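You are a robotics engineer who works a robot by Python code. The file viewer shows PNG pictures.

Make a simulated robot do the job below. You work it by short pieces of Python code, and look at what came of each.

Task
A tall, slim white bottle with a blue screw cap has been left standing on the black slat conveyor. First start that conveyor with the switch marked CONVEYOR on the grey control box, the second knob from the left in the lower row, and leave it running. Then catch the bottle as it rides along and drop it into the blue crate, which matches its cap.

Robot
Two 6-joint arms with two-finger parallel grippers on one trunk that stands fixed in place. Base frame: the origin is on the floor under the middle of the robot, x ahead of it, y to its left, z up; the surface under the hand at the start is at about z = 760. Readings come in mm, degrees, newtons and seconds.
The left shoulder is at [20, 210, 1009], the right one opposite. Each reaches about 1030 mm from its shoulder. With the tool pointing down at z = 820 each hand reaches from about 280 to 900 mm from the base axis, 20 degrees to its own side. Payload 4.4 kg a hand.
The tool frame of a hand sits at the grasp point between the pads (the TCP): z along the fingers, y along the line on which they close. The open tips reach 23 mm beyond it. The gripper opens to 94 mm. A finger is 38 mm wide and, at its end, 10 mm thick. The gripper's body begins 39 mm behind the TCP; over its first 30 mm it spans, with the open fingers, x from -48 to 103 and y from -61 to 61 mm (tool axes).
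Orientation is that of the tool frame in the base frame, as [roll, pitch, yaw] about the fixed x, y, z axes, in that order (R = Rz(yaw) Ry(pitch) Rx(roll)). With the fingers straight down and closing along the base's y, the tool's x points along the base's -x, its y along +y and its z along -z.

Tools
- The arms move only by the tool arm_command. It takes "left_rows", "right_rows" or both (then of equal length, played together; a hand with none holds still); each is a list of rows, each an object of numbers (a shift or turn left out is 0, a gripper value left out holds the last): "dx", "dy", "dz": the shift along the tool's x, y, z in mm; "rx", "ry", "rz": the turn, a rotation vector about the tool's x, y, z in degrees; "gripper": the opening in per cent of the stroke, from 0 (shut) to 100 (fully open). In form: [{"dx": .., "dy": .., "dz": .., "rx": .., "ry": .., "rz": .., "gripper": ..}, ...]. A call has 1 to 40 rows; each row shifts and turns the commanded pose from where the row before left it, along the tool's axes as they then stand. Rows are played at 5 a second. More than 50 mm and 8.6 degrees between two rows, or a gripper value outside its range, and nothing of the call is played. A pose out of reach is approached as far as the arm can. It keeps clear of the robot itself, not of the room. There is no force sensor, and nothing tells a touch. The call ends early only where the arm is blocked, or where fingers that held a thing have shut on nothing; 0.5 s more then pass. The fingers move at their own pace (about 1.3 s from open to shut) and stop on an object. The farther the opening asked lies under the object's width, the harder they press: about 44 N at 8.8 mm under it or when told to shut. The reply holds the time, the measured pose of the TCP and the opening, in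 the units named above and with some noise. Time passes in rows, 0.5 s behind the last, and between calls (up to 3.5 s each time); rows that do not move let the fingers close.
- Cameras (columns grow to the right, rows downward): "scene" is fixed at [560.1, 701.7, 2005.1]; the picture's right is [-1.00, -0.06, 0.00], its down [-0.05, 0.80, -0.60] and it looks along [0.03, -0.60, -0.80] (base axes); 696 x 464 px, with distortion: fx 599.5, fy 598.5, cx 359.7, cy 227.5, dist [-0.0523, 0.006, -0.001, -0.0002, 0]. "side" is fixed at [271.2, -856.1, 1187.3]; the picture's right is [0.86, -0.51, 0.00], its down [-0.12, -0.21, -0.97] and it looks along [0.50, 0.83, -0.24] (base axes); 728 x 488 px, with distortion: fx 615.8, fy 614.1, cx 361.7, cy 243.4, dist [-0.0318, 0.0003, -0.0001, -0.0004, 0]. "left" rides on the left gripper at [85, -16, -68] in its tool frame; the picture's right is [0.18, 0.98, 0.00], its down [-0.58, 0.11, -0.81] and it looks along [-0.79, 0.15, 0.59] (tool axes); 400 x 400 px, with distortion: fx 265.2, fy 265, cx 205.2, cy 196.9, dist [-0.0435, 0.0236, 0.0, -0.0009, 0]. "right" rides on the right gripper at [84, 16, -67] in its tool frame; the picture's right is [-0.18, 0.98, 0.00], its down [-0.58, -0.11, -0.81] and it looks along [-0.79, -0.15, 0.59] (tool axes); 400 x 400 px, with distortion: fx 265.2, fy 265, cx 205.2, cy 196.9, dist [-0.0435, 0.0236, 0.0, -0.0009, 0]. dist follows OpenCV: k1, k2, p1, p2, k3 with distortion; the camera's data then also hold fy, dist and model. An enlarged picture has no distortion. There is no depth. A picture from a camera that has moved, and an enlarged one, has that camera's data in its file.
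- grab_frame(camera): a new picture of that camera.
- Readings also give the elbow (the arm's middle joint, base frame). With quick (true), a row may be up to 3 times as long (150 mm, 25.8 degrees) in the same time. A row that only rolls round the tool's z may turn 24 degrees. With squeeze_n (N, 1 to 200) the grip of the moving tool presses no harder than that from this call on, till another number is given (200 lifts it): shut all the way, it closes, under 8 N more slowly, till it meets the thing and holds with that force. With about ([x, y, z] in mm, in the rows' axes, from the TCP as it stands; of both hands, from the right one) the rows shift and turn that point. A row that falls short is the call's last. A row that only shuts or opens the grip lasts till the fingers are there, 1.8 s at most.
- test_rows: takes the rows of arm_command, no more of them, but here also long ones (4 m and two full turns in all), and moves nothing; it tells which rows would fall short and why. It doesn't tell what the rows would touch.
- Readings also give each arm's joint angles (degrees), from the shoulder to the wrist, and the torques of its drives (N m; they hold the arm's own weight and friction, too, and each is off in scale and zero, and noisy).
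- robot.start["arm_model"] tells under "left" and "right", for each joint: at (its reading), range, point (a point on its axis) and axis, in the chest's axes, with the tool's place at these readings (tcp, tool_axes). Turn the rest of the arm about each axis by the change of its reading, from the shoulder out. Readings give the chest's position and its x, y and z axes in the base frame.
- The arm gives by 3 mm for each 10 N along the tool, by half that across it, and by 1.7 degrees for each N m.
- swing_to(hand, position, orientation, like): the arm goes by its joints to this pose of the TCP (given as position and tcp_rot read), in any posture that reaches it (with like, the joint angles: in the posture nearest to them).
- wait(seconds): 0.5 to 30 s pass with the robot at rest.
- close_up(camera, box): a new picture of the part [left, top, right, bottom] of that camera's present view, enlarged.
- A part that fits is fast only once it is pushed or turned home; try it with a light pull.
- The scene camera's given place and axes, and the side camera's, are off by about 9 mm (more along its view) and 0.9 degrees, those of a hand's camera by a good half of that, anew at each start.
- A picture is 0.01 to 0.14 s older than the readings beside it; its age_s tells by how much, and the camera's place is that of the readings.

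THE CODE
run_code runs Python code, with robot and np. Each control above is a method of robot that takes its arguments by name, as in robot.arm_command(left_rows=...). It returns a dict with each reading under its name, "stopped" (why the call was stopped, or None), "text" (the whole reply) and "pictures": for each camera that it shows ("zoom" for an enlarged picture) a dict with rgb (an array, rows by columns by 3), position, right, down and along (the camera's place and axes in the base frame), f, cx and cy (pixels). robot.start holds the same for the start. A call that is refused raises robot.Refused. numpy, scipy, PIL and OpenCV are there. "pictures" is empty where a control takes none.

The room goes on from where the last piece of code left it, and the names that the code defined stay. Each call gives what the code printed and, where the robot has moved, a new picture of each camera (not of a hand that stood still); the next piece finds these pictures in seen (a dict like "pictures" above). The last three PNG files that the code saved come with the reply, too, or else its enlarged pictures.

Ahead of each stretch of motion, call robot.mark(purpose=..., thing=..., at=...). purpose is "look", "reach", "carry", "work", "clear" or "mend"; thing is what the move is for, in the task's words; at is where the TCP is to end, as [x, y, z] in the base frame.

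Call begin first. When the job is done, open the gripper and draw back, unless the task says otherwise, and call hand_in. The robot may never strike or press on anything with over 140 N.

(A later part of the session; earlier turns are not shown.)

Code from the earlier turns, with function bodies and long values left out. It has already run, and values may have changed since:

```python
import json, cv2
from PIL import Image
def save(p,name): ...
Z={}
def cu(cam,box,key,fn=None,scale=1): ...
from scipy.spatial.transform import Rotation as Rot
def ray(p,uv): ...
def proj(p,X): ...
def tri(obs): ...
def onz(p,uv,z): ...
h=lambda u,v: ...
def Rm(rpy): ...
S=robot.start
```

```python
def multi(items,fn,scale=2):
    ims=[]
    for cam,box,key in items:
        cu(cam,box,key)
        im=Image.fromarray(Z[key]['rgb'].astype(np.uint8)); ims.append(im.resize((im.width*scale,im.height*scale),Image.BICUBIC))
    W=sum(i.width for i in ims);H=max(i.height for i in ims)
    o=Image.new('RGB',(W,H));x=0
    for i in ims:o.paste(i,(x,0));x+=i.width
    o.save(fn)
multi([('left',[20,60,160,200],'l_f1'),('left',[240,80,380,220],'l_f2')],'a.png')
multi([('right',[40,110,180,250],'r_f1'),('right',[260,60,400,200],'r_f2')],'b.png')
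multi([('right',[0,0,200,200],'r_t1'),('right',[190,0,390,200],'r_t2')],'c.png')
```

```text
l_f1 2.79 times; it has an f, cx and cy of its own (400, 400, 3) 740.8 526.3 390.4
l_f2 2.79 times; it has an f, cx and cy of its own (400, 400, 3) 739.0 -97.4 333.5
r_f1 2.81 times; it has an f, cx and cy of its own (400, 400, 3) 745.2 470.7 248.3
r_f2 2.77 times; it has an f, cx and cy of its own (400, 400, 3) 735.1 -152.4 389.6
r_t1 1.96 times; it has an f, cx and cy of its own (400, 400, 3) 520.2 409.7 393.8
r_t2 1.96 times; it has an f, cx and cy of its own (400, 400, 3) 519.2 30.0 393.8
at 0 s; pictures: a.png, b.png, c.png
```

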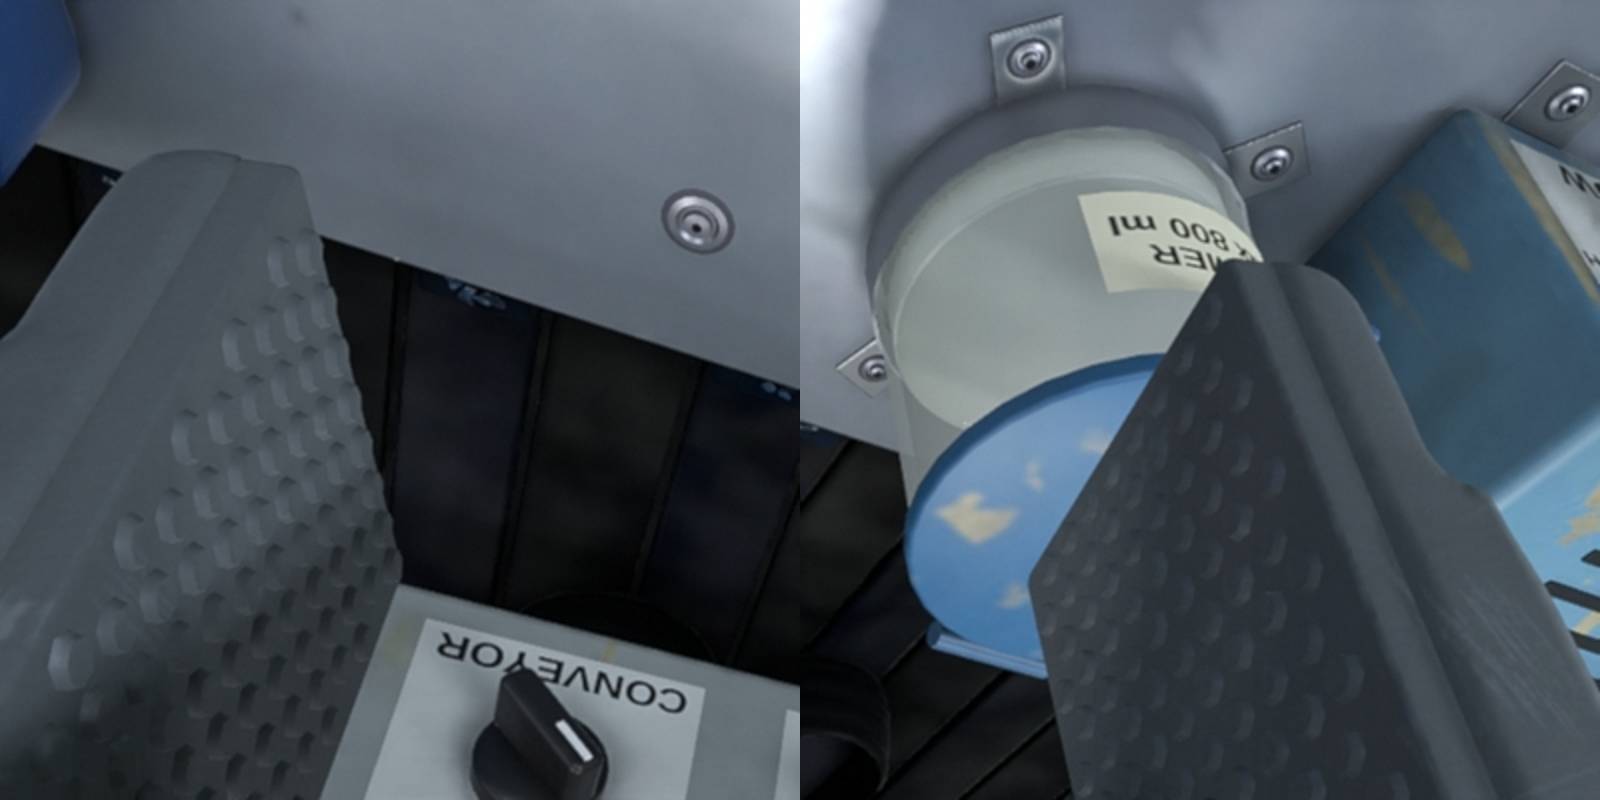

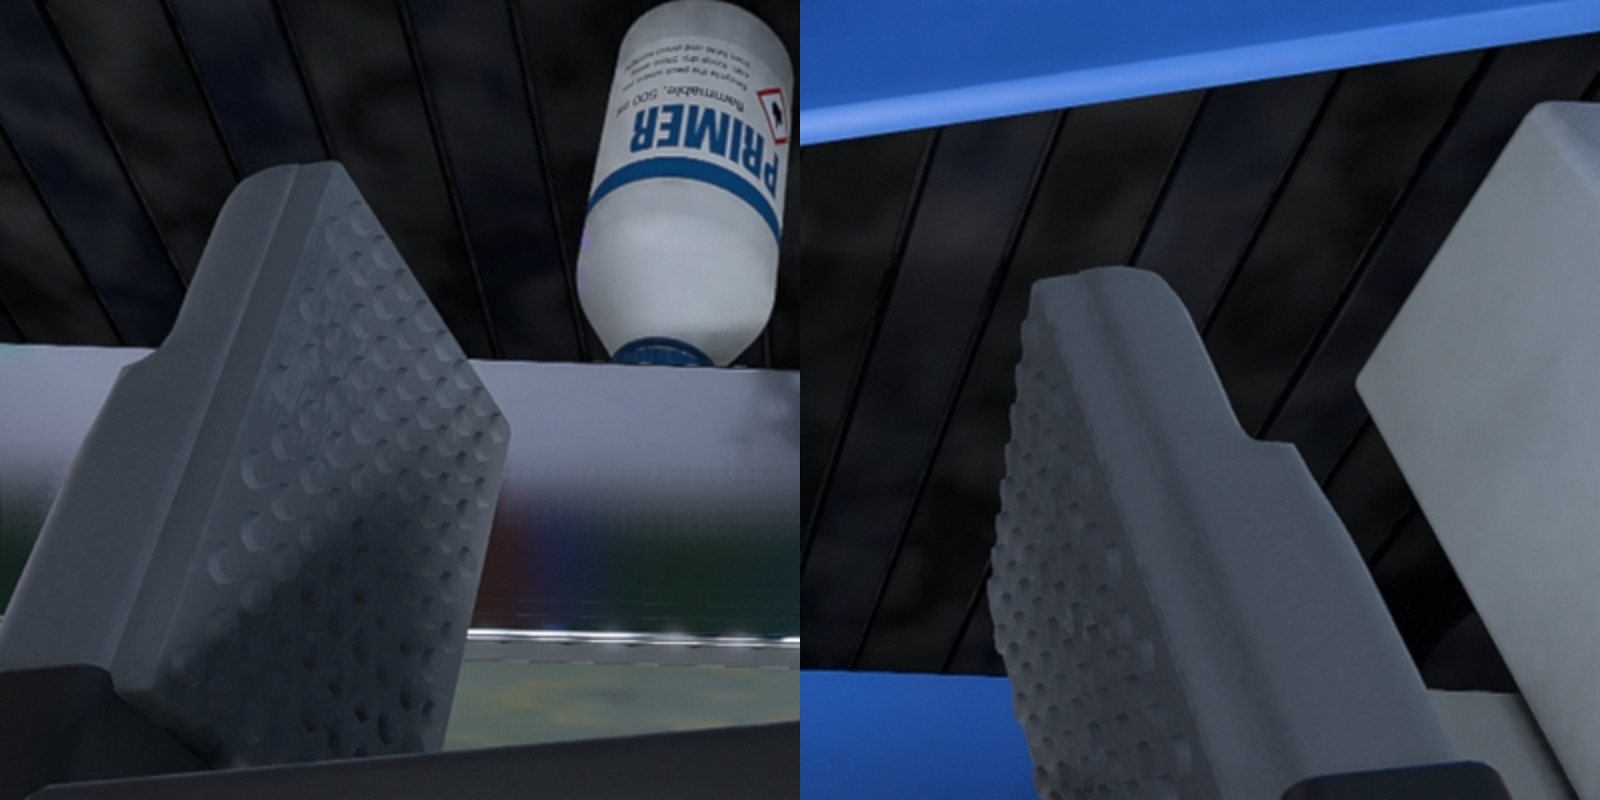

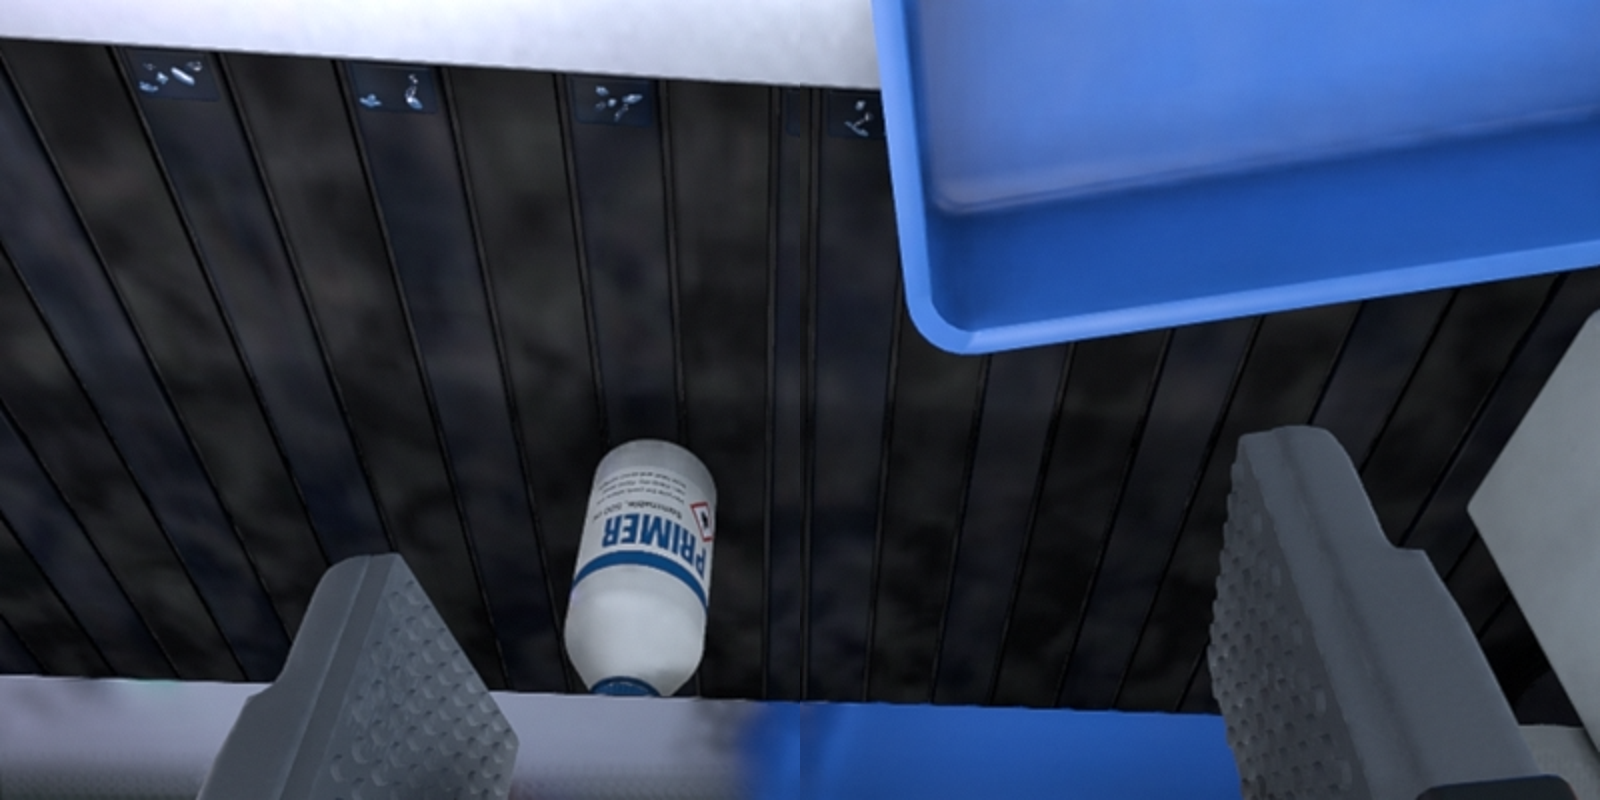

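```python
from scipy.optimize import least_squares
camof=lambda k:{'sc':'scene','sd':'side','l':'left','r':'right'}[k.split('_')[0]]
cams=['scene','side','left','right']
HP={hd:(np.array(S[hd+'_position']),Rm(S[hd+'_tcp_rot'])) for hd in('left','right')}
def corr(p,c):
    # c: shift (cam axes, mm) and rotvec (cam axes, deg)
    M=np.stack([p['right'],p['down'],p['along']],1)
    q=dict(p);q['position']=p['position']+M@c[:3]
    M2=M@Rot.from_rotvec(c[3:],degrees=True).as_matrix()
    q['right'],q['down'],q['along']=M2.T
    return q
fing=[('sd_rf',HP['right'],(1,1,0),h(366,762)),('sd_rf',HP['right'],(-1,1,0),h(630,754)),('sd_rf',HP['right'],(1,-1,0),h(778,800)),('sd_rf',HP['right'],(-1,-1,1),h(1104,790)),
('sd_lf',HP['left'],(1,1,0),h(622,838)),('sd_lf',HP['left'],(1,-1,0),h(771,892)),('sd_lf',HP['left'],(-1,-1,1),h(1015,882)),
('sc_lf',HP['left'],(1,1,1),h(1184,647)),('sc_lf',HP['left'],(-1,1,1),h(916,629)),('sc_top',HP['right'],(1,1,1),h(640,556)),('sc_top',HP['right'],(-1,1,1),h(555,553)),
('l_f1',HP['left'],(1,-1,0),h(300,168)),('l_f1',HP['left'],(-1,-1,0),h(404,570)),('l_f2',HP['left'],(1,1,0),h(430,260)),('l_f2',HP['left'],(-1,1,0),h(228,582)),
('r_f1',HP['right'],(1,-1,0),h(340,160)),('r_f1',HP['right'],(-1,-1,0),h(512,425)),('r_f2',HP['right'],(1,1,0),h(233,281)),('r_f2',HP['right'],(-1,1,0),h(186,598))]
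ties={'TL':([('l_k',h(685,750)),('sc_k',(211,262)),('sd_k',(340,112))],.4),
'BL':([('l_k',h(776,246)),('sc_k',(253,358)),('sd_k',(343,335))],.4),
'BR':([('l_k',h(190,98)),('sc_k',(345,160)),('sd_k',(401,388))],.4),
'TR':([('l_k',h(13,616)),('sd_k',(398,151))],.4),
's1':([('sc_lf',h(152,465)),('l_f1',h(696,227))],.5),
's2':([('sc_crate',h(671,156)),('sd_crate',h(1138,943))],.7),
'bx1':([('sd_crate',h(981,167)),('r_f2',h(736,101)),('sc_crate',h(258,585))],2.5),
'bx2':([('sd_crate',h(1195,143)),('r_f2',h(555,385))],2),
'c1':([('l_f2',h(230,62)),('sd_crate',h(443,125))],1),
'c2':([('l_f2',h(74,372)),('sd_crate',h(637,96))],1),
'c4':([('l_f2',h(771,104)),('sd_crate',h(338,63))],1),
'd1':([('r_b',h(524,253)),('sc_b',(367,313))],.6),
'd2':([('r_b',h(566,248)),('sc_b',(345,343))],.6),
'd3':([('r_b',h(558,346)),('sc_b',(334,293))],.6),
'R':([('r_b',h(312,289)),('sd_b',(396,318))],.8),
'm1':([('r_t1',h(183,75)),('sc_top',h(579,676))],1.5),
'm2':([('r_t1',h(370,100)),('sc_top',h(536,751))],1.5)}
def perp(p,uv,X):
    o,d=ray(p,uv);v=X-o;v=v-d*(v@d);return np.array([v@p['right'],v@p['down']])
def BA():
    names=list(ties)
    x0=np.concatenate([np.zeros(24),[48,56,19,23]]+[tri([(Z[k],uv) for k,uv in ties[n][0]])[0] for n in names])
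    def res(x):
        C={c:x[6*i:6*i+6] for i,c in enumerate(cams)};g=x[24:28];X=dict(zip(names,x[28:].reshape(-1,3)))
        r=[]
        for c in cams:
            s=1 if c in('scene','side') else .55
            r+=list(C[c]/(s*np.array([5,5,9,.55,.55,.55])))
        r+=list((g-[48,56,19,23])/[1,1.5,.5,.5])
        for k,(P,R),(sx,sy,o),uv in fing:
            r+=list(perp(corr(Z[k],C[camof(k)]),uv,P+R@np.array([sx*g[2],sy*g[o],g[3]]))/(1.0 if camof(k) in('scene','side') else .6))
        for n in names:
            for k,uv in ties[n][0]: r+=list(perp(corr(Z[k],C[camof(k)]),uv,X[n])/ties[n][1])
        r+=list((X['TL']-X['BL'])[:2]/.4)+list((X['TR']-X['BR'])[:2]/.4)+[(X['TL']-X['TR'])[2]/.3,(X['BL']-X['BR'])[2]/.3,(X['s1']-X['s2'])[2]/.5,(X['c1']-X['c2'])[2]/.5]
        return np.array(r)
    sol=least_squares(res,x0)
    x=sol.x
    return {c:x[6*i:6*i+6] for i,c in enumerate(cams)},x[24:28],dict(zip(names,x[28:].reshape(-1,3))),sol
CC,g,XX,sol=BA()
print(CC,g,2*sol.cost,len(sol.fun)-len(sol.x),np.abs(sol.fun).max())
for n in XX:print(n,XX[n])
C=lambda k:corr(Z[k],CC[camof(k)])
```

```text
{'scene': array([  2.13,   3.83, -12.12,   0.27,  -0.4 ,  -0.38]), 'side': array([-2.1 , -0.73,  8.59,  0.15,  0.18, -0.01]), 'left': array([ 6.05,  0.31,  7.36,  0.2 , -0.54,  0.48]), 'right': array([  0.79,   1.27, -14.57,   0.05,   0.33,  -0.16])} [48.07 57.17 18.85 23.09] 45.56956129470906 71 2.9431469217649213
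TL [854.64 266.05 952.06]
BL [854.84 266.01 872.31]
BR [837.47 191.93 872.31]
TR [837.39 192.02 952.18]
s1 [780.26 249.57 761.27]
s2 [ 629.52 -357.61  761.28]
bx1 [792.34  -9.34 860.49]
bx2 [886.24 -32.17 862.16]
c1 [724.44 466.13 763.04]
c2 [842.56 459.57 763.14]
c4 [712.53 626.38 761.47]
d1 [ 885.7  -393.08  778.02]
d2 [ 897.31 -387.48  762.74]
d3 [ 897.75 -387.42  796.76]
R [ 866.94 -432.56  805.69]
m1 [ 660.61 -568.33  718.12]
m2 [ 681.67 -485.28  731.97]
at 0 s; pictures: none, as the robot has not moved
```

```python
def onpl(p,uv,n,d0):
    o,d=ray(p,uv);return o+d*(d0-o@n)/(d@n)
# shelf edge direction
e=[onz(C('sc_top'),h(*uv),760) for uv in[(748,318),(512,874)]]+[onz(C('sc_lf'),h(96,0),760),onz(C('l_f1'),h(800,390),760),onz(C('l_f2'),h(0,423),760),onz(C('r_t1'),h(0,37),760),onz(C('r_t1'),h(800,85),760),onz(C('sd_crate'),h(1350,968),760),onz(C('sd_crate'),h(625,0),760)]
e=np.array(e);print(e);k=np.polyfit(e[:,1],e[:,0],1);print('edge angle',np.degrees(np.arctan(k[0])))
th=np.radians(13.15);n=np.array([np.cos(th),-np.sin(th),0]);t=np.array([np.sin(th),np.cos(th),0]);ez=np.array([0,0,1.])
L=lambda X:np.array([X@n,X@t,X[2]]);W=lambda a,b,c:a*n+b*t+c*ez
print('shelf far edge',[L(x) for x in e])
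print('shelf near edge',[L(onz(C('sc_top'),h(*uv),760)) for uv in[(1092,370),(928,915)]],L(onz(C('sc_lf'),h(1115,915),760)))
for k in XX:print(k,L(XX[k]))
print('bottle cap top',tri([(C('sd_b'),(450,43)),(C('r_b'),h(355,770))]))
for nm,a,b in[('far right',(390,143),(1335,400)),('near right',(1030,188),(385,655)),('far left',(258,800),(820,110)),('near left',(1012,865),(88,235))]:
    X,r_=tri([(C('sc_crate'),h(*a)),(C('sd_crate'),h(*b))]);print('crate',nm,X,L(X),r_)
```

```text
[[ 561.14 -895.    760.  ]
 [ 685.62 -357.13  760.  ]
 [ 806.36  155.59  760.  ]
 [ 835.47  281.24  760.  ]
 [ 873.65  442.05  760.  ]
 [ 625.25 -607.38  760.  ]
 [ 699.69 -293.8   760.  ]
 [ 673.84 -394.87  760.  ]
 [ 934.21  686.94  760.  ]]
edge angle 13.297297265704438
shelf far edge [array([ 750.03, -743.87,  760.  ]), array([ 748.89, -191.78,  760.  ]), array([749.82, 334.96, 760.  ]), array([749.58, 463.94, 760.  ]), array([750.17, 629.22, 760.  ]), array([ 747.04, -449.2 ,  760.  ]), array([ 748.18, -126.92,  760.  ]), array([ 746.01, -231.21,  760.  ]), array([753.43, 881.46, 760.  ])]
shelf near edge [array([ 501.25, -758.72,  760.  ]), array([ 500.58, -233.46,  760.  ])] [502.56 447.69 760.  ]
TL [771.7  453.51 952.06]
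BL [771.91 453.51 872.31]
BR [771.85 377.42 872.31]
TR [771.74 377.49 952.18]
s1 [703.02 420.54 761.27]
s2 [ 694.37 -205.02  761.28]
bx1 [773.69 171.16 860.49]
bx2 [870.32 170.3  862.16]
c1 [599.4  618.72 763.04]
c2 [715.91 639.2  763.14]
c4 [551.34 772.06 761.47]
d1 [ 951.9  -181.27  778.02]
d2 [ 961.93 -173.18  762.74]
d3 [ 962.34 -173.02  796.76]
R [ 942.61 -223.99  805.69]
m1 [ 772.58 -403.14  718.12]
m2 [ 774.2  -317.47  731.97]
bottle cap top (array([ 896.05, -420.71,  924.11]), [6.0, 6.0])
crate far right [ 764.66 -272.22  860.74] [806.54 -91.11 860.74] [0.2, 0.2]
crate near right [ 447.64 -267.23  857.29] [ 496.69 -158.38  857.29] [2.2, 2.2]
crate far left [775.04  98.85 860.12] [732.23 272.58 860.12] [0.8, 0.8]
crate near left [455.32 106.23 856.78] [419.22 207.03 856.78] [0.6, 0.6]
at 0 s; pictures: none, as the robot has not moved
```

```python
sil=[('sd_b',(333,385)),('sd_b',(351,180)),('sd_b',(494,420)),('sd_b',(522,190)),('r_b',h(283,190)),('r_b',h(210,560)),('r_b',h(589,250)),('r_b',h(561,590)),('sc_b',(422,315)),('sc_b',(401,165))]
def f(x):
    r=[]
    for k,uv in sil:
        o,d=ray(C(k),uv);d2=d[:2]/np.linalg.norm(d[:2]);v=x[:2]-o[:2];r.append(abs(v[0]*d2[1]-v[1]*d2[0])-x[2])
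    return r
s=least_squares(f,[896,-420,33]);print(s.x,s.fun);B=np.array([s.x[0],s.x[1],0]);br=s.x[2];print(L(B))
def oncyl(p,uv,r):
    o,d=ray(p,uv);a=d[:2]@d[:2];v=o[:2]-B[:2];b=v@d[:2];c=v@v-r*r;D=b*b-a*c
    s=(-b-np.sqrt(max(D,0)))/a;X=o+s*d;return X[2],np.linalg.norm(X[:2]-B[:2])
p=C('sd_b')
for nm,uv,r in[('cap top',(450,43),0),('cap L',(404,45),0),('cap R',(496,55),0),('cap bottom',(402,85),0),('shoulder',(522,185),0),('base',(410,458),br-3)]:print(nm,oncyl(p,uv,r))
print('base r',oncyl(C('r_b'),h(430,89),br-3),oncyl(C('sc_b'),(350,382),br-3))
# rail lines along t : intersect viewing planes
def lineT(obs):
    A=[];b=[]
    for p,uv in obs:
        o,d=ray(p,uv);o=L(o);d=L(d);m=np.array([d[2],-d[0]]);m/=np.linalg.norm(m);A.append(m);b.append(m@o[[0,2]])
    x=np.linalg.lstsq(np.array(A),np.array(b),rcond=None)[0];return x,np.array(A)@x-b
for c,k in zip(cams,['sc_0','sd_0','l_0','r_0']):Z[k]=S['pictures'][c]
print('rail bottom',lineT([(C('sc_b'),(485,0)),(C('sc_b'),(238,458)),(C('r_b'),h(30,726)),(C('r_b'),h(795,752)),(C('sd_b'),(432,0)),(C('sd_b'),(727,134))]))
print('rail top',lineT([(C('sc_b'),(378,0)),(C('sc_b'),(113,458)),(C('r_f1'),h(600,633)),(C('sd_0'),(727,225)),(C('sd_box'),(727,124))]))
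# knob
p=C('l_k')
for nm,uv,o2 in[('mark outer',h(530,395),[('sc_k',(338,246)),('sd_k',(283,208))]),('mark inner',h(470,315),[('sc_k',(353,232)),('sd_k',(290,238))])]:
    X,r_=tri([(p,uv)]+[(C(k),u) for k,u in o2]);print(nm,L(X),r_)
```

```text
[ 902.79 -421.56   35.83] [-0.16  0.84 -0.2  -0.62  1.08  0.91 -0.21  0.22 -1.71 -0.15]
[ 975.02 -205.12    0.  ]
cap top (np.float64(927.4983323168501), np.float64(0.9674676173002388))
cap L (np.float64(923.680610547865), np.float64(19.913234970095065))
cap R (np.float64(925.0256456414202), np.float64(18.205253915227235))
cap bottom (np.float64(904.3320212295743), np.float64(18.990463609080372))
shoulder (np.float64(865.9469661258726), np.float64(34.96327556700775))
base (np.float64(736.1693280903662), np.float64(32.830688899418945))
base r (np.float64(733.6146126413705), np.float64(32.83068889942095)) (np.float64(732.6250206498969), np.float64(32.83068889942254))
rail bottom (array([872.22, 991.24]), array([ 0.4 , -0.51, -0.03,  0.27,  0.18, -0.34]))
rail top (array([ 867.78, 1081.16]), array([ 0.46,  1.37, -4.35,  6.63, -3.69]))
mark outer [744.1  426.31 925.14] [0.4, 0.7, 0.3]
mark inner [744.08 417.4  916.38] [0.1, 0.4, 0.5]
at 0 s; pictures: none, as the robot has not moved
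```

```python
def gam(key,fn,g=.45,scale=2):
    a=(255*(Z[key]['rgb']/255.)**g).astype(np.uint8);im=Image.fromarray(a);im.resize((im.width*scale,im.height*scale),Image.BICUBIC).save(fn)
cu('side',[380,200,580,333],'sd_u');gam('sd_u','a.png')
cu('scene',[70,370,250,464],'sc_u');gam('sc_u','b.png')
gam('sd_0','c.png',.55)
```

```text
sd_u 3.62 times; it has an f, cx and cy of its own (485, 728, 3) 2228.9 -66.3 158.4
sc_u 3.75 times; it has an f, cx and cy of its own (460, 696, 3) 2248.4 1109.3 -456.9
at 0 s; pictures: a.png, b.png, c.png
```

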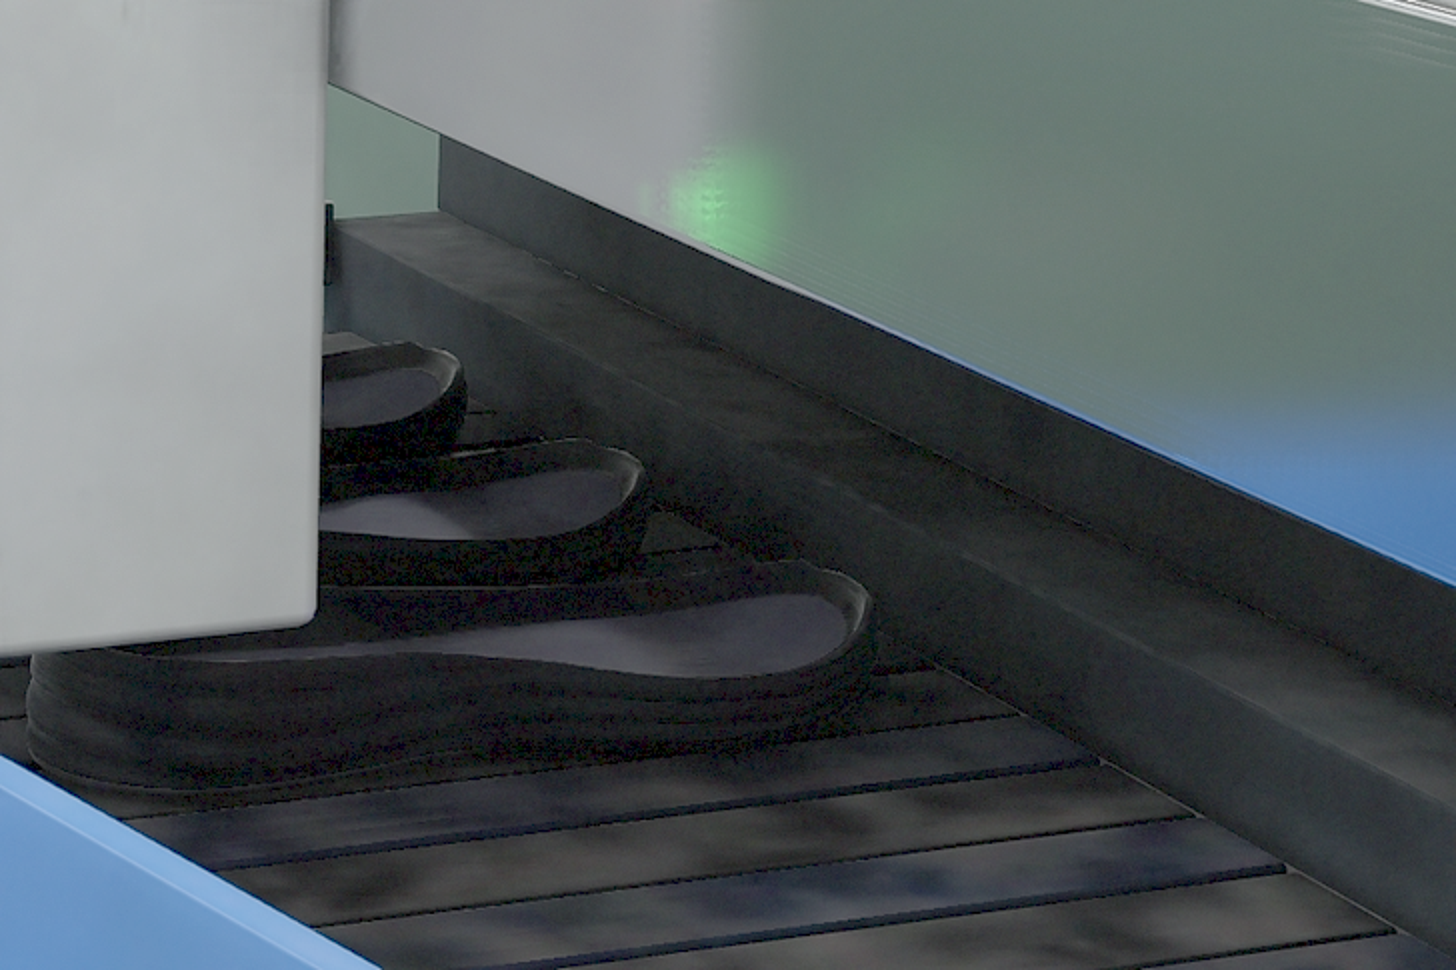

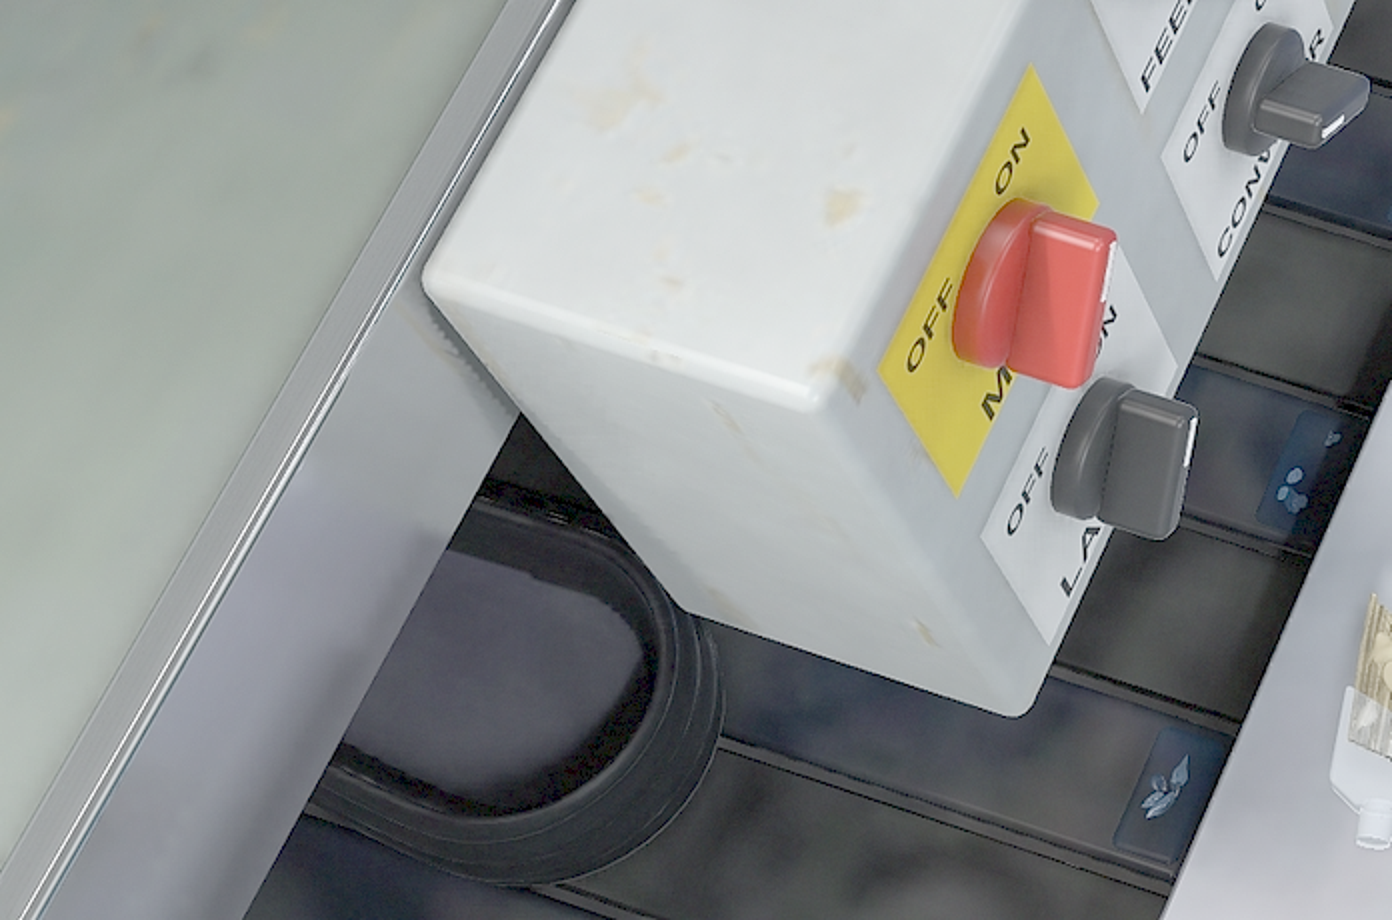

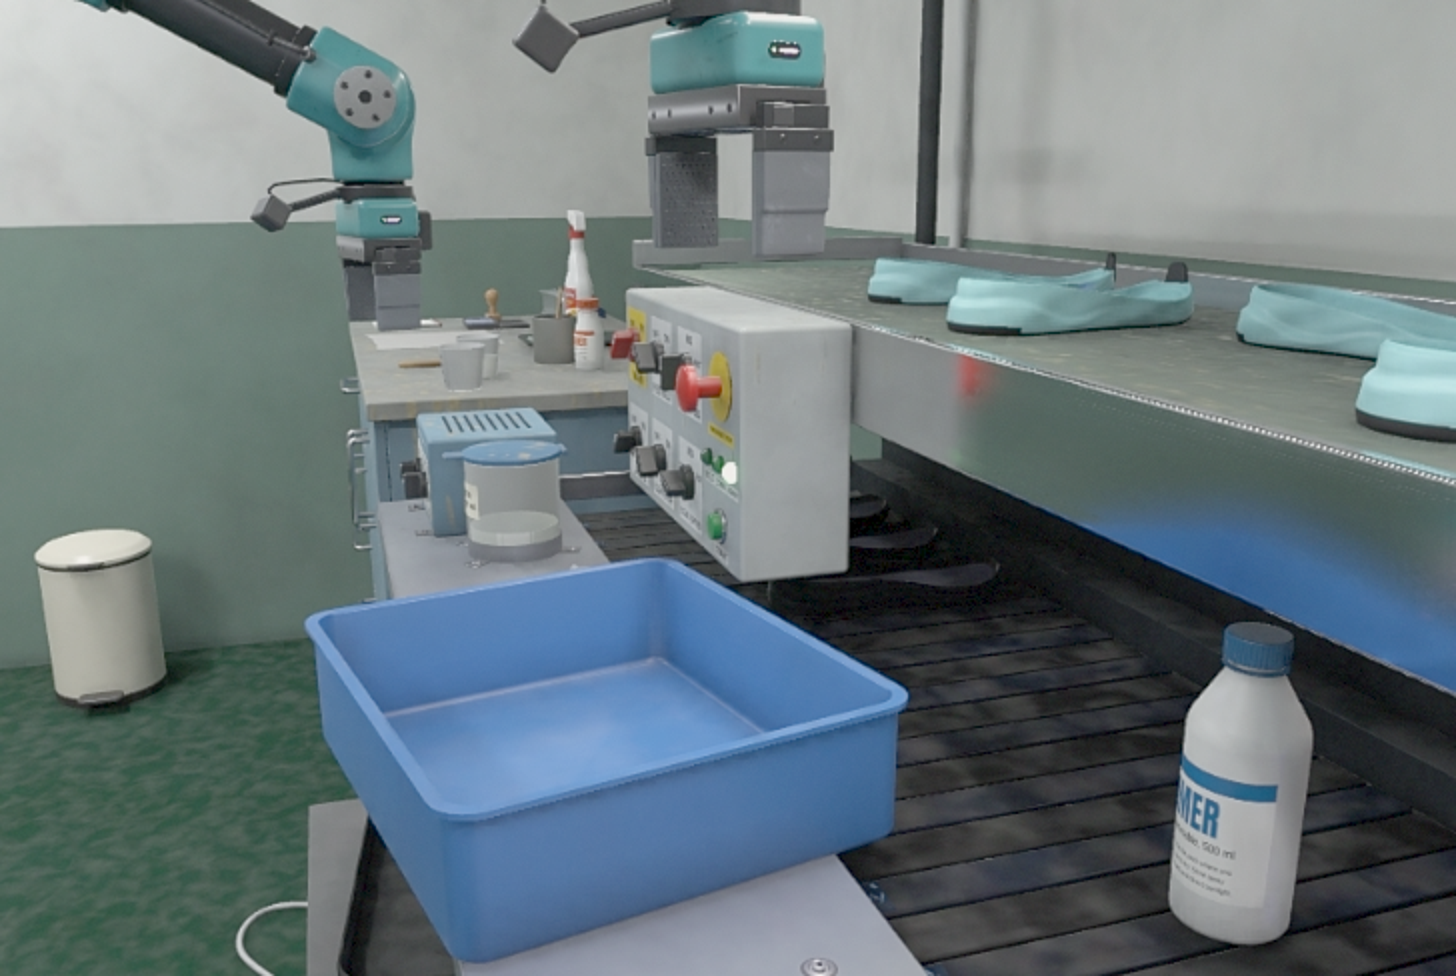

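```python
cu('side',[40,0,295,170],'sd_w');gam('sd_w','a.png',.8)
cu('scene',[290,235,545,405],'sc_w');gam('sc_w','b.png',.8)
cu('scene',[215,285,315,352],'sc_sp');gam('sc_sp','c.png',.7)
AM=S['arm_model'];CH=np.array(S['chest position'])
def fk(hd,q,full=False):
    m=AM[hd];R=np.eye(3);p=np.zeros(3);T=[]
    for i in range(7):
        a=np.array(m['axis'][i]);c=np.array(m['point'][i])
        if np.linalg.norm(a)>0:
            Ri=Rot.from_rotvec(a/np.linalg.norm(a)*np.radians(q[i]-m['at'][i])).as_matrix()
            p=p+R@(c-Ri@c);R=R@Ri
        T.append((R.copy(),p+CH))
    P=R@np.array(m['tcp'])+p+CH;Rt=R@np.array(m['tool_axes']).T
    return (P,Rt,T) if full else (P,Rt)
def ik(hd,P,R,q0):
    idx=[0,1,3,4,5,6]
    def f(x):
        q=np.zeros(7);q[idx]=x;p,r=fk(hd,q)
        return np.concatenate([p-P,200*Rot.from_matrix(r@R.T).as_rotvec()])
    s=least_squares(f,np.array(q0,float)[idx],method='lm');q=np.zeros(7);q[idx]=s.x
    return q,np.linalg.norm(s.fun)
for k in('sd_w','sc_w'):
    print(k,[proj(C(k),np.array(x)+CH)*2 for x in AM['left']['point'][4:]+[AM['left']['tcp']]])
p=C('l_k')
# knob: front face at n=744.1
for nm,uv in[('end OFF',(530,402)),('end tail',(378,212)),('c1',(503,418)),('c2',(558,385)),('c3',(347,228)),('c4',(405,198))]:print(nm,L(onpl(p,h(*uv),n,745.5)))
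for nm,uv in[('baseL',(287,395)),('baseR',(573,410)),('base top',(430,512))]:print(nm,L(onpl(p,h(*uv),n,765)))
for nm,uv in[('ON',(212,528)),('OFF',(562,605))]:print(nm,L(onpl(p,h(*uv),n,771.8)))
p=C('l_box')
for nm,uv in[('lamps mark out',(293,213)),('in',(307,205))]:print(nm,L(onpl(p,uv,n,744.1)))
```

```text
sd_w 2.79 times; it has an f, cx and cy of its own (485, 728, 3) 1720.5 912.5 690.9
sc_w 2.67 times; it has an f, cx and cy of its own (460, 696, 3) 1600.8 191.5 -20.3
sc_sp 6.78 times; it has an f, cx and cy of its own (460, 696, 3) 4065.1 992.9 -391.4
sd_w [array([ -25.3, -176. ]), array([827.46, 303.75]), array([842.37, 526.41]), array([863.83, 854.36])]
sc_w [array([1348.8 ,  285.13]), array([347.11, 489.84]), array([349.4 , 607.17]), array([352.89, 760.85])]
end OFF [745.5  426.22 925.52]
end tail [745.5  404.38 903.51]
c1 [745.5  423.7  928.61]
c2 [745.5  428.87 922.21]
c3 [745.5  401.55 906.95]
c4 [745.5  406.88 900.45]
baseL [765.   399.26 918.83]
baseR [765.   431.97 911.47]
base top [765.   418.42 930.82]
ON [771.8  395.03 935.17]
OFF [771.8  436.   935.54]
lamps mark out [744.1  505.25 924.73]
in [744.1  513.62 916.57]
at 0 s; pictures: a.png, b.png, c.png
```

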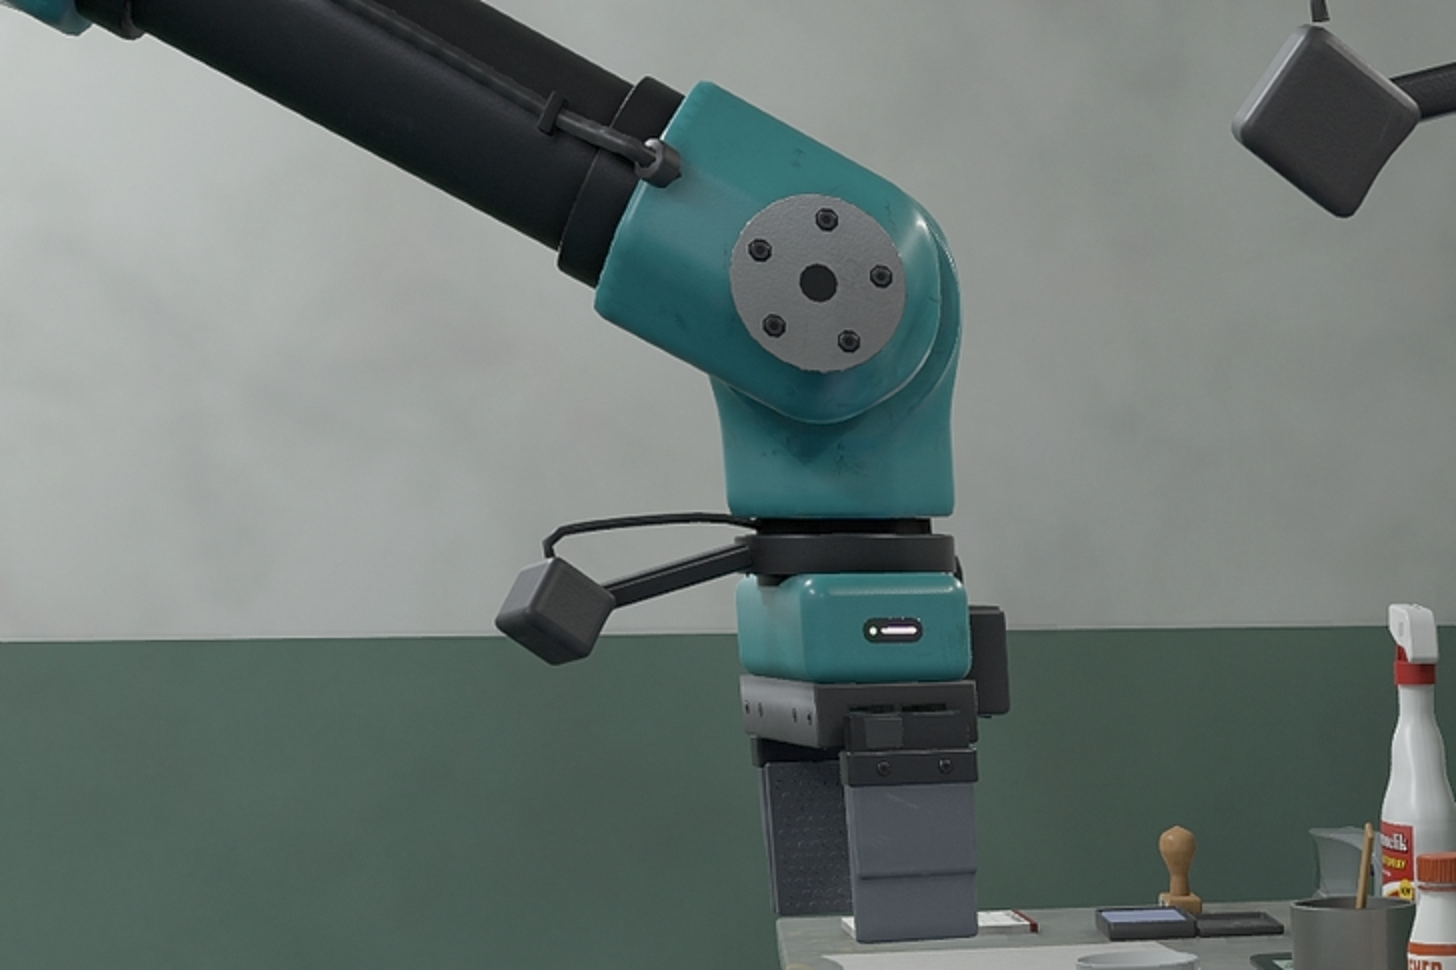

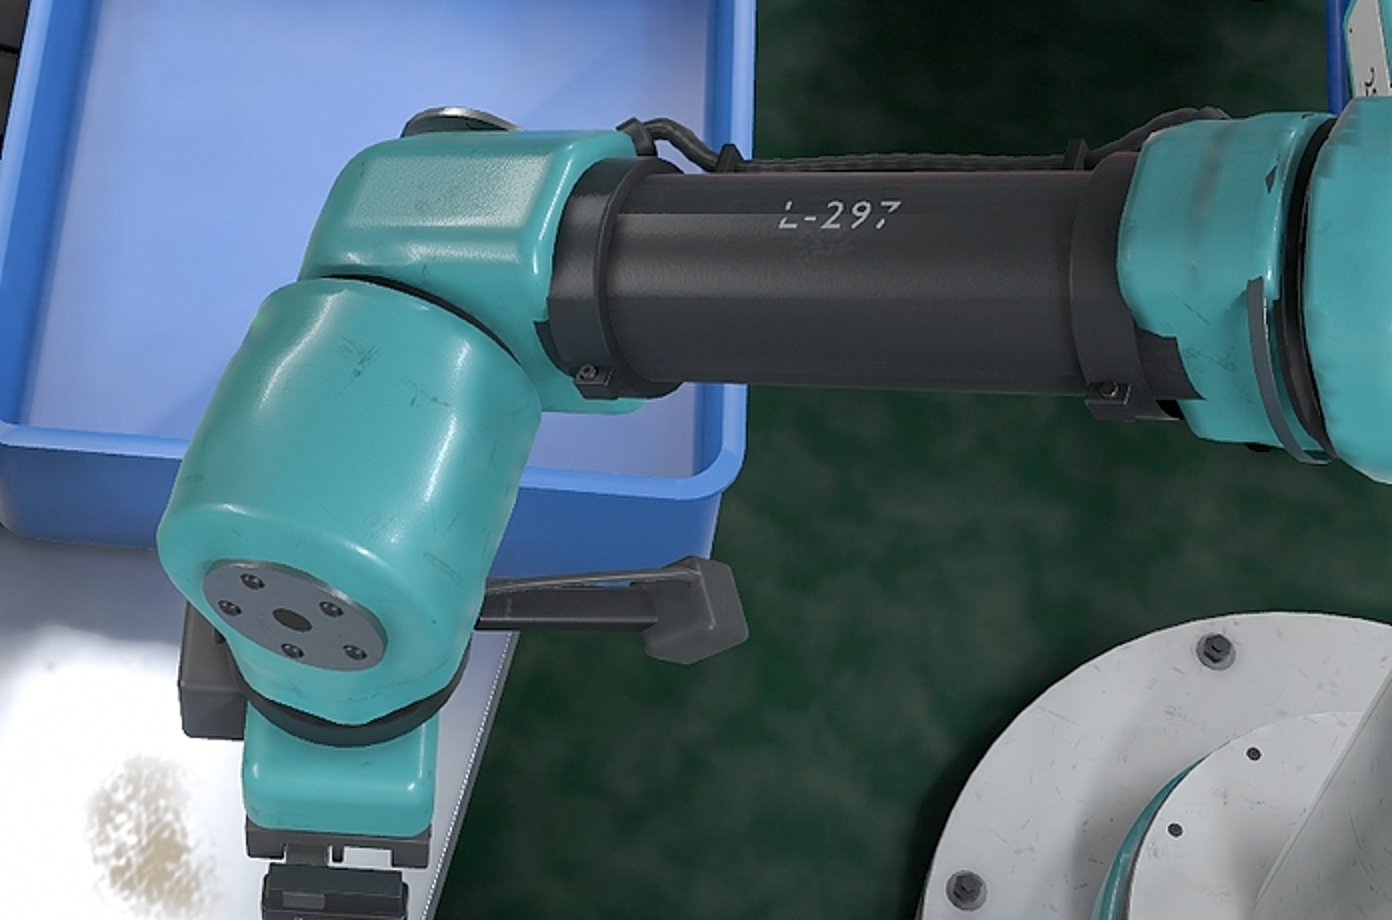

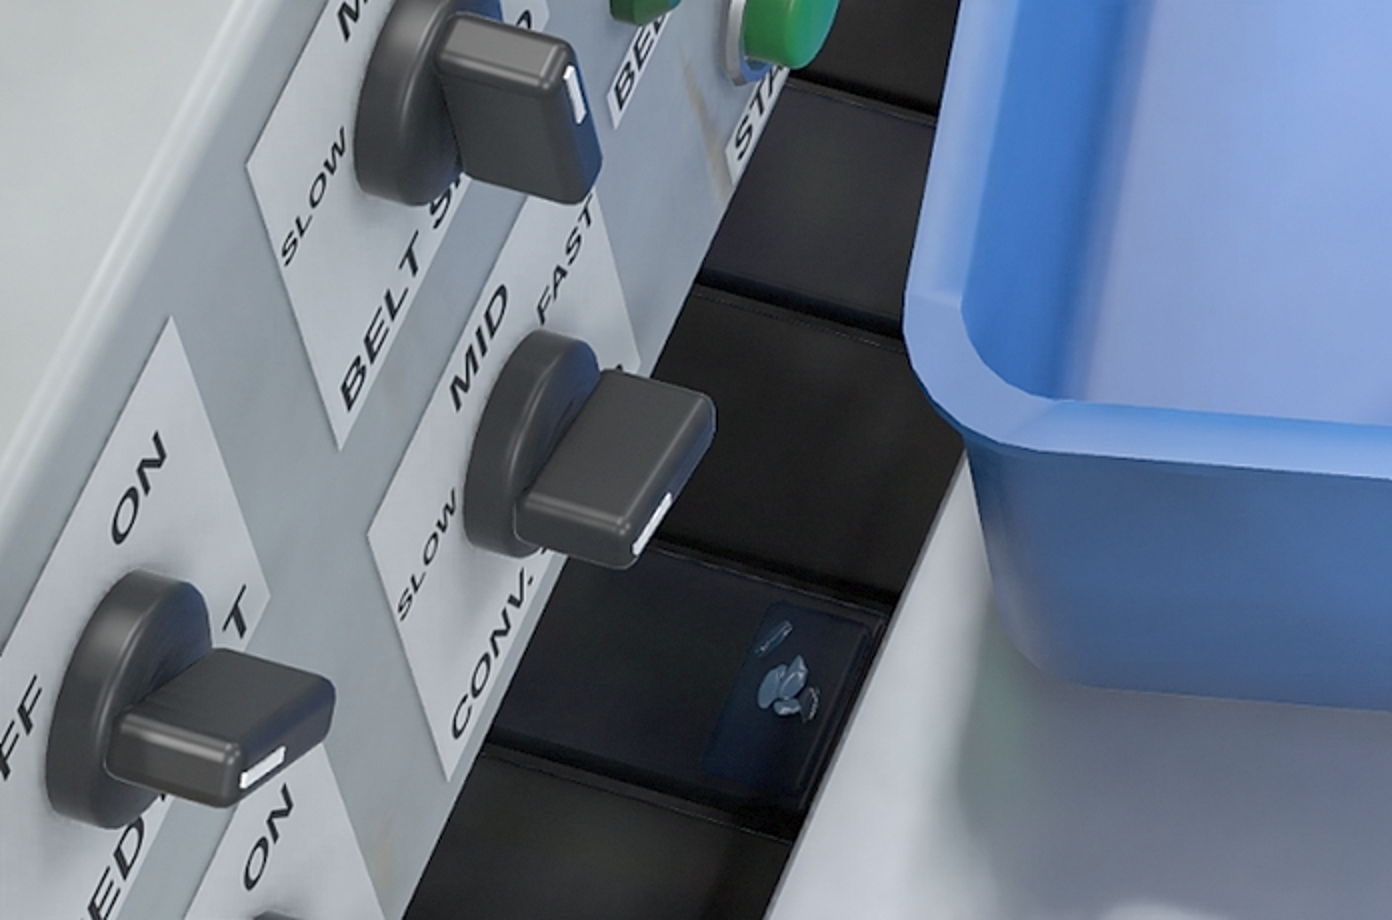

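```python
def boxpts(lo,hi,s=10):
    g=np.meshgrid(*[np.linspace(a,b,max(2,int((b-a)/s)+2)) for a,b in zip(lo,hi)],indexing='ij');P=np.stack([x.ravel() for x in g],1)
    m=np.any(np.isclose(P,lo)|np.isclose(P,hi),1);return P[m]
def cylpts(a,b,r,s=12):
    a=np.array(a,float);b=np.array(b,float);d=b-a;l=np.linalg.norm(d);d/=l;u=np.cross(d,[.3,.5,.8]);u/=np.linalg.norm(u);v=np.cross(d,u)
    an=np.linspace(0,2*np.pi,20,endpoint=False);ring=np.outer(np.cos(an),u)+np.outer(np.sin(an),v)
    return np.vstack([a+d*x+r*ring for x in np.linspace(0,l,int(l/s)+2)]+[a+.5*r*ring,b+.5*r*ring,[a],[b]])
def toolpts(hd,w):
    cy=(-42,0) if hd=='left' else (0,42)
    cam=boxpts([-16,cy[0],-16],[16,cy[1],16])@Rot.from_euler('y',37,degrees=True).as_matrix().T+[111,0,-85]
    return {'fing':np.vstack([boxpts([-19,w/2,-45],[19,w/2+14,23]),boxpts([-19,-w/2-14,-45],[19,-w/2,23])]),
     'body':np.vstack([boxpts([-26,-50,-100],[26,50,-39]),boxpts([-48,-25,-85],[-25,25,-45]),cylpts([0,0,-100],[0,0,-177],37)]),
     'cam':np.vstack([cam,cylpts([35,0,-102],[100,np.mean(cy),-95],12)])}
ARM={}
for hd in('left','right'):
    m=AM[hd];p=np.array(m['point']);a=np.array(m['axis']);sg=-1 if hd=='left' else 1
    off=(p[4]-p[5])@a[5];print(hd,'forearm offset',off)
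    ARM[hd]={'wrist':cylpts(p[5]-sg*40*a[5],p[5]+a[5]*(off+sg*42),44),'fore':cylpts(p[5]+off*a[5],p[4],44)}
def sdbox(P,lo,hi):
    c=(np.array(lo)+hi)/2;e=(np.array(hi)-lo)/2;q=np.abs(P-c)-e
    return np.linalg.norm(np.maximum(q,0),axis=1)+np.minimum(q.max(1),0)
ML=np.stack([n,t,ez],1);RC=Rot.from_euler('z',-1.3,degrees=True).as_matrix();CRC=np.array([610.6,-83.6,0])
def env(P):
    l=P@ML;c=(P-CRC)@RC
    cr=np.min([sdbox(c,[-161,-188,760],[-147,188,860]),sdbox(c,[147,-188,760],[161,188,860]),sdbox(c,[-161,-188,760],[161,-174,860]),sdbox(c,[-161,174,760],[161,188,860])],0)
    return {'crate':cr,'cfloor':sdbox(c,[-150,-178,755],[150,178,764]),'rail':sdbox(l,[867,-2000,990],[1400,2000,1085]),'box':sdbox(l,[771,168,859],[872,570,1085]),
     'knobs':np.min([sdbox(l,[728,185,975],[772,550,1050]),sdbox(l,[742,185,885],[772,335,975]),sdbox(l,[742,495,895],[772,535,935])],0),
     'shelf':sdbox(l,[495,-2000,700],[750,2000,762]),'slats':sdbox(l,[750,-2000,700],[1400,2000,733]),'red':sdbox(l,[470,-1200,760],[830,-735,865]),
     'brush':sdbox(l,[520,-760,760],[640,-510,780]),'cup':sdbox(l,[585,565,760],[725,700,890])}
BOT=np.vstack([cylpts([0,0,0],[0,0,133],36),cylpts([0,0,150],[0,0,151],27),cylpts([0,0,168],[0,0,194],20)])
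def clear(hd,q,w=94,held=None,k=4,skip=()):
    P,R,T=fk(hd,q,True);parts={a:b@R.T+P for a,b in toolpts(hd,w).items()}
    for a,b in ARM[hd].items():parts[a]=b@T[4][0].T+T[4][1]
    if held is not None:parts['bottle']=held@R.T+P
    out=[]
    for a,b in parts.items():
        for e_,d in env(b).items():
            if (a,e_) not in skip: out.append((int(round(d.min())),a,e_))
    return sorted(out)[:k]
def ori(yaw,pitch,roll=0):
    # yaw: heading in the base frame; pitch: down from level; roll 0: camera below
    return Rot.from_euler('z',yaw,degrees=True).as_matrix()@Rot.from_euler('y',90+pitch,degrees=True).as_matrix()@Rot.from_euler('z',roll,degrees=True).as_matrix()
KN=W(738,415.4,914.4)
for q0,rl in(([-5,30,0,100,0,-45,0],0),([-5,30,0,100,-160,45,0],180),([-5,30,0,100,160,45,0],180)):
    for r_ in(-45,0,45):
        q,e=ik('left',KN,ori(-13.15,0,rl+r_),q0);print('L',rl+r_,q,round(e,1),clear('left',q,12))
for tt in(-600,-450,-300,-205,-100,0):
  for yaw,pit,z in((-13,25,835),(-13,8,915)):
    q,e=ik('right',W(975,tt,z),ori(yaw,pit),[-5,50,0,70,0,-20,0]);print('R',tt,yaw,pit,q,round(e,1),clear('right',q))
```

```text
left forearm offset -70.62733
right forearm offset 70.63228000000001
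L -45 [  2.53  54.45   0.    99.09 -17.21 -60.06  33.03] 0.0 [(10, 'fing', 'box'), (30, 'body', 'knobs'), (32, 'cam', 'crate'), (33, 'fing', 'knobs')]
L 0 [  2.53  54.45   0.    99.09 -17.21 -60.06 -11.97] 0.0 [(10, 'fing', 'box'), (19, 'cam', 'shelf'), (37, 'body', 'knobs'), (42, 'fing', 'knobs')]
L 45 [  2.53  54.45   0.    99.09 -17.21 -60.07 -56.97] 0.0 [(10, 'fing', 'box'), (28, 'cam', 'shelf'), (30, 'body', 'knobs'), (33, 'fing', 'knobs')]
L 135 [  14.08   55.13    0.     89.09 -213.22   54.2    44.17] 0.0 [(10, 'fing', 'box'), (30, 'body', 'knobs'), (33, 'fing', 'knobs'), (37, 'wrist', 'cup')]
L 180 [  14.09   55.13    0.     89.09 -213.22   54.2    -0.82] 0.0 [(10, 'fing', 'box'), (37, 'wrist', 'cup'), (42, 'fing', 'knobs'), (45, 'body', 'knobs')]
L 225 [  14.09   55.13    0.     89.09 -213.22   54.2   -45.82] 0.0 [(10, 'fing', 'box'), (30, 'body', 'knobs'), (33, 'fing', 'knobs'), (37, 'wrist', 'cup')]
L 135 [ 14.08  55.13   0.    89.09 146.78  54.2   44.17] 0.0 [(10, 'fing', 'box'), (30, 'body', 'knobs'), (33, 'fing', 'knobs'), (37, 'wrist', 'cup')]
L 180 [ 14.09  55.13   0.    89.09 146.78  54.2   -0.82] 0.0 [(10, 'fing', 'box'), (37, 'wrist', 'cup'), (42, 'fing', 'knobs'), (45, 'body', 'knobs')]
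L 225 [ 14.09  55.13   0.    89.09 146.78  54.2  -45.82] 0.0 [(10, 'fing', 'box'), (30, 'body', 'knobs'), (33, 'fing', 'knobs'), (37, 'wrist', 'cup')]
R -600 -13 25 [  43.01   75.85    0.     26.58 -110.18  -22.31   83.38] 0.0 [(16, 'cam', 'slats'), (44, 'wrist', 'shelf'), (47, 'fore', 'shelf'), (50, 'wrist', 'rail')]
R -600 -13 8 [ 38.81  66.35   0.    42.5  -58.96 -28.17  34.74] 0.0 [(16, 'body', 'rail'), (28, 'wrist', 'rail'), (50, 'fing', 'rail'), (61, 'cam', 'slats')]
R -450 -13 25 [ 27.8   62.93   0.    58.18 -29.19 -13.56   5.51] 0.0 [(16, 'cam', 'slats'), (48, 'wrist', 'rail'), (58, 'body', 'rail'), (59, 'fore', 'rail')]
R -450 -13 8 [ 27.24  58.28   0.    63.39 -24.58 -30.82   1.21] 0.0 [(16, 'body', 'rail'), (39, 'wrist', 'rail'), (44, 'fore', 'rail'), (50, 'fing', 'rail')]
R -300 -13 25 [ 16.97  62.49   0.    59.97  15.54 -13.82 -34.55] 0.0 [(2, 'wrist', 'rail'), (13, 'fore', 'rail'), (16, 'cam', 'slats'), (58, 'body', 'rail')]
R -300 -13 8 [ 16.11  57.77   0.    69.28  -2.15 -33.96 -17.84] 0.0 [(16, 'body', 'rail'), (21, 'wrist', 'rail'), (35, 'fore', 'rail'), (50, 'fing', 'rail')]
R -205 -13 25 [ 11.    64.22   0.    58.12  36.08 -15.94 -52.47] 0.0 [(-12, 'wrist', 'rail'), (3, 'fore', 'rail'), (16, 'cam', 'slats'), (58, 'body', 'rail')]
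R -205 -13 8 [  9.21  59.61   0.    68.63   9.82 -35.52 -27.26] 0.0 [(16, 'body', 'rail'), (17, 'wrist', 'rail'), (33, 'fore', 'rail'), (50, 'fing', 'rail')]
R -100 -13 25 [  4.69  67.8    0.    53.48  53.89 -19.   -67.64] 0.0 [(-17, 'wrist', 'rail'), (-1, 'fore', 'rail'), (0, 'wrist', 'crate'), (12, 'body', 'crate')]
R -100 -13 8 [  1.91  63.29   0.    64.17  22.26 -36.36 -37.07] 0.0 [(14, 'wrist', 'rail'), (16, 'body', 'rail'), (23, 'wrist', 'crate'), (31, 'fore', 'rail')]
R 0 -13 25 [ -0.92  73.01   0.    45.33  69.81 -21.94 -81.64] 0.0 [(-15, 'wrist', 'rail'), (-2, 'fore', 'rail'), (14, 'wrist', 'crate'), (16, 'cam', 'slats')]
R 0 -13 8 [ -4.52  68.44   0.    55.81  34.39 -36.01 -47.43] 0.0 [(12, 'wrist', 'rail'), (16, 'body', 'rail'), (21, 'wrist', 'crate'), (31, 'fore', 'rail')]
at 0 s; pictures: none, as the robot has not moved
```

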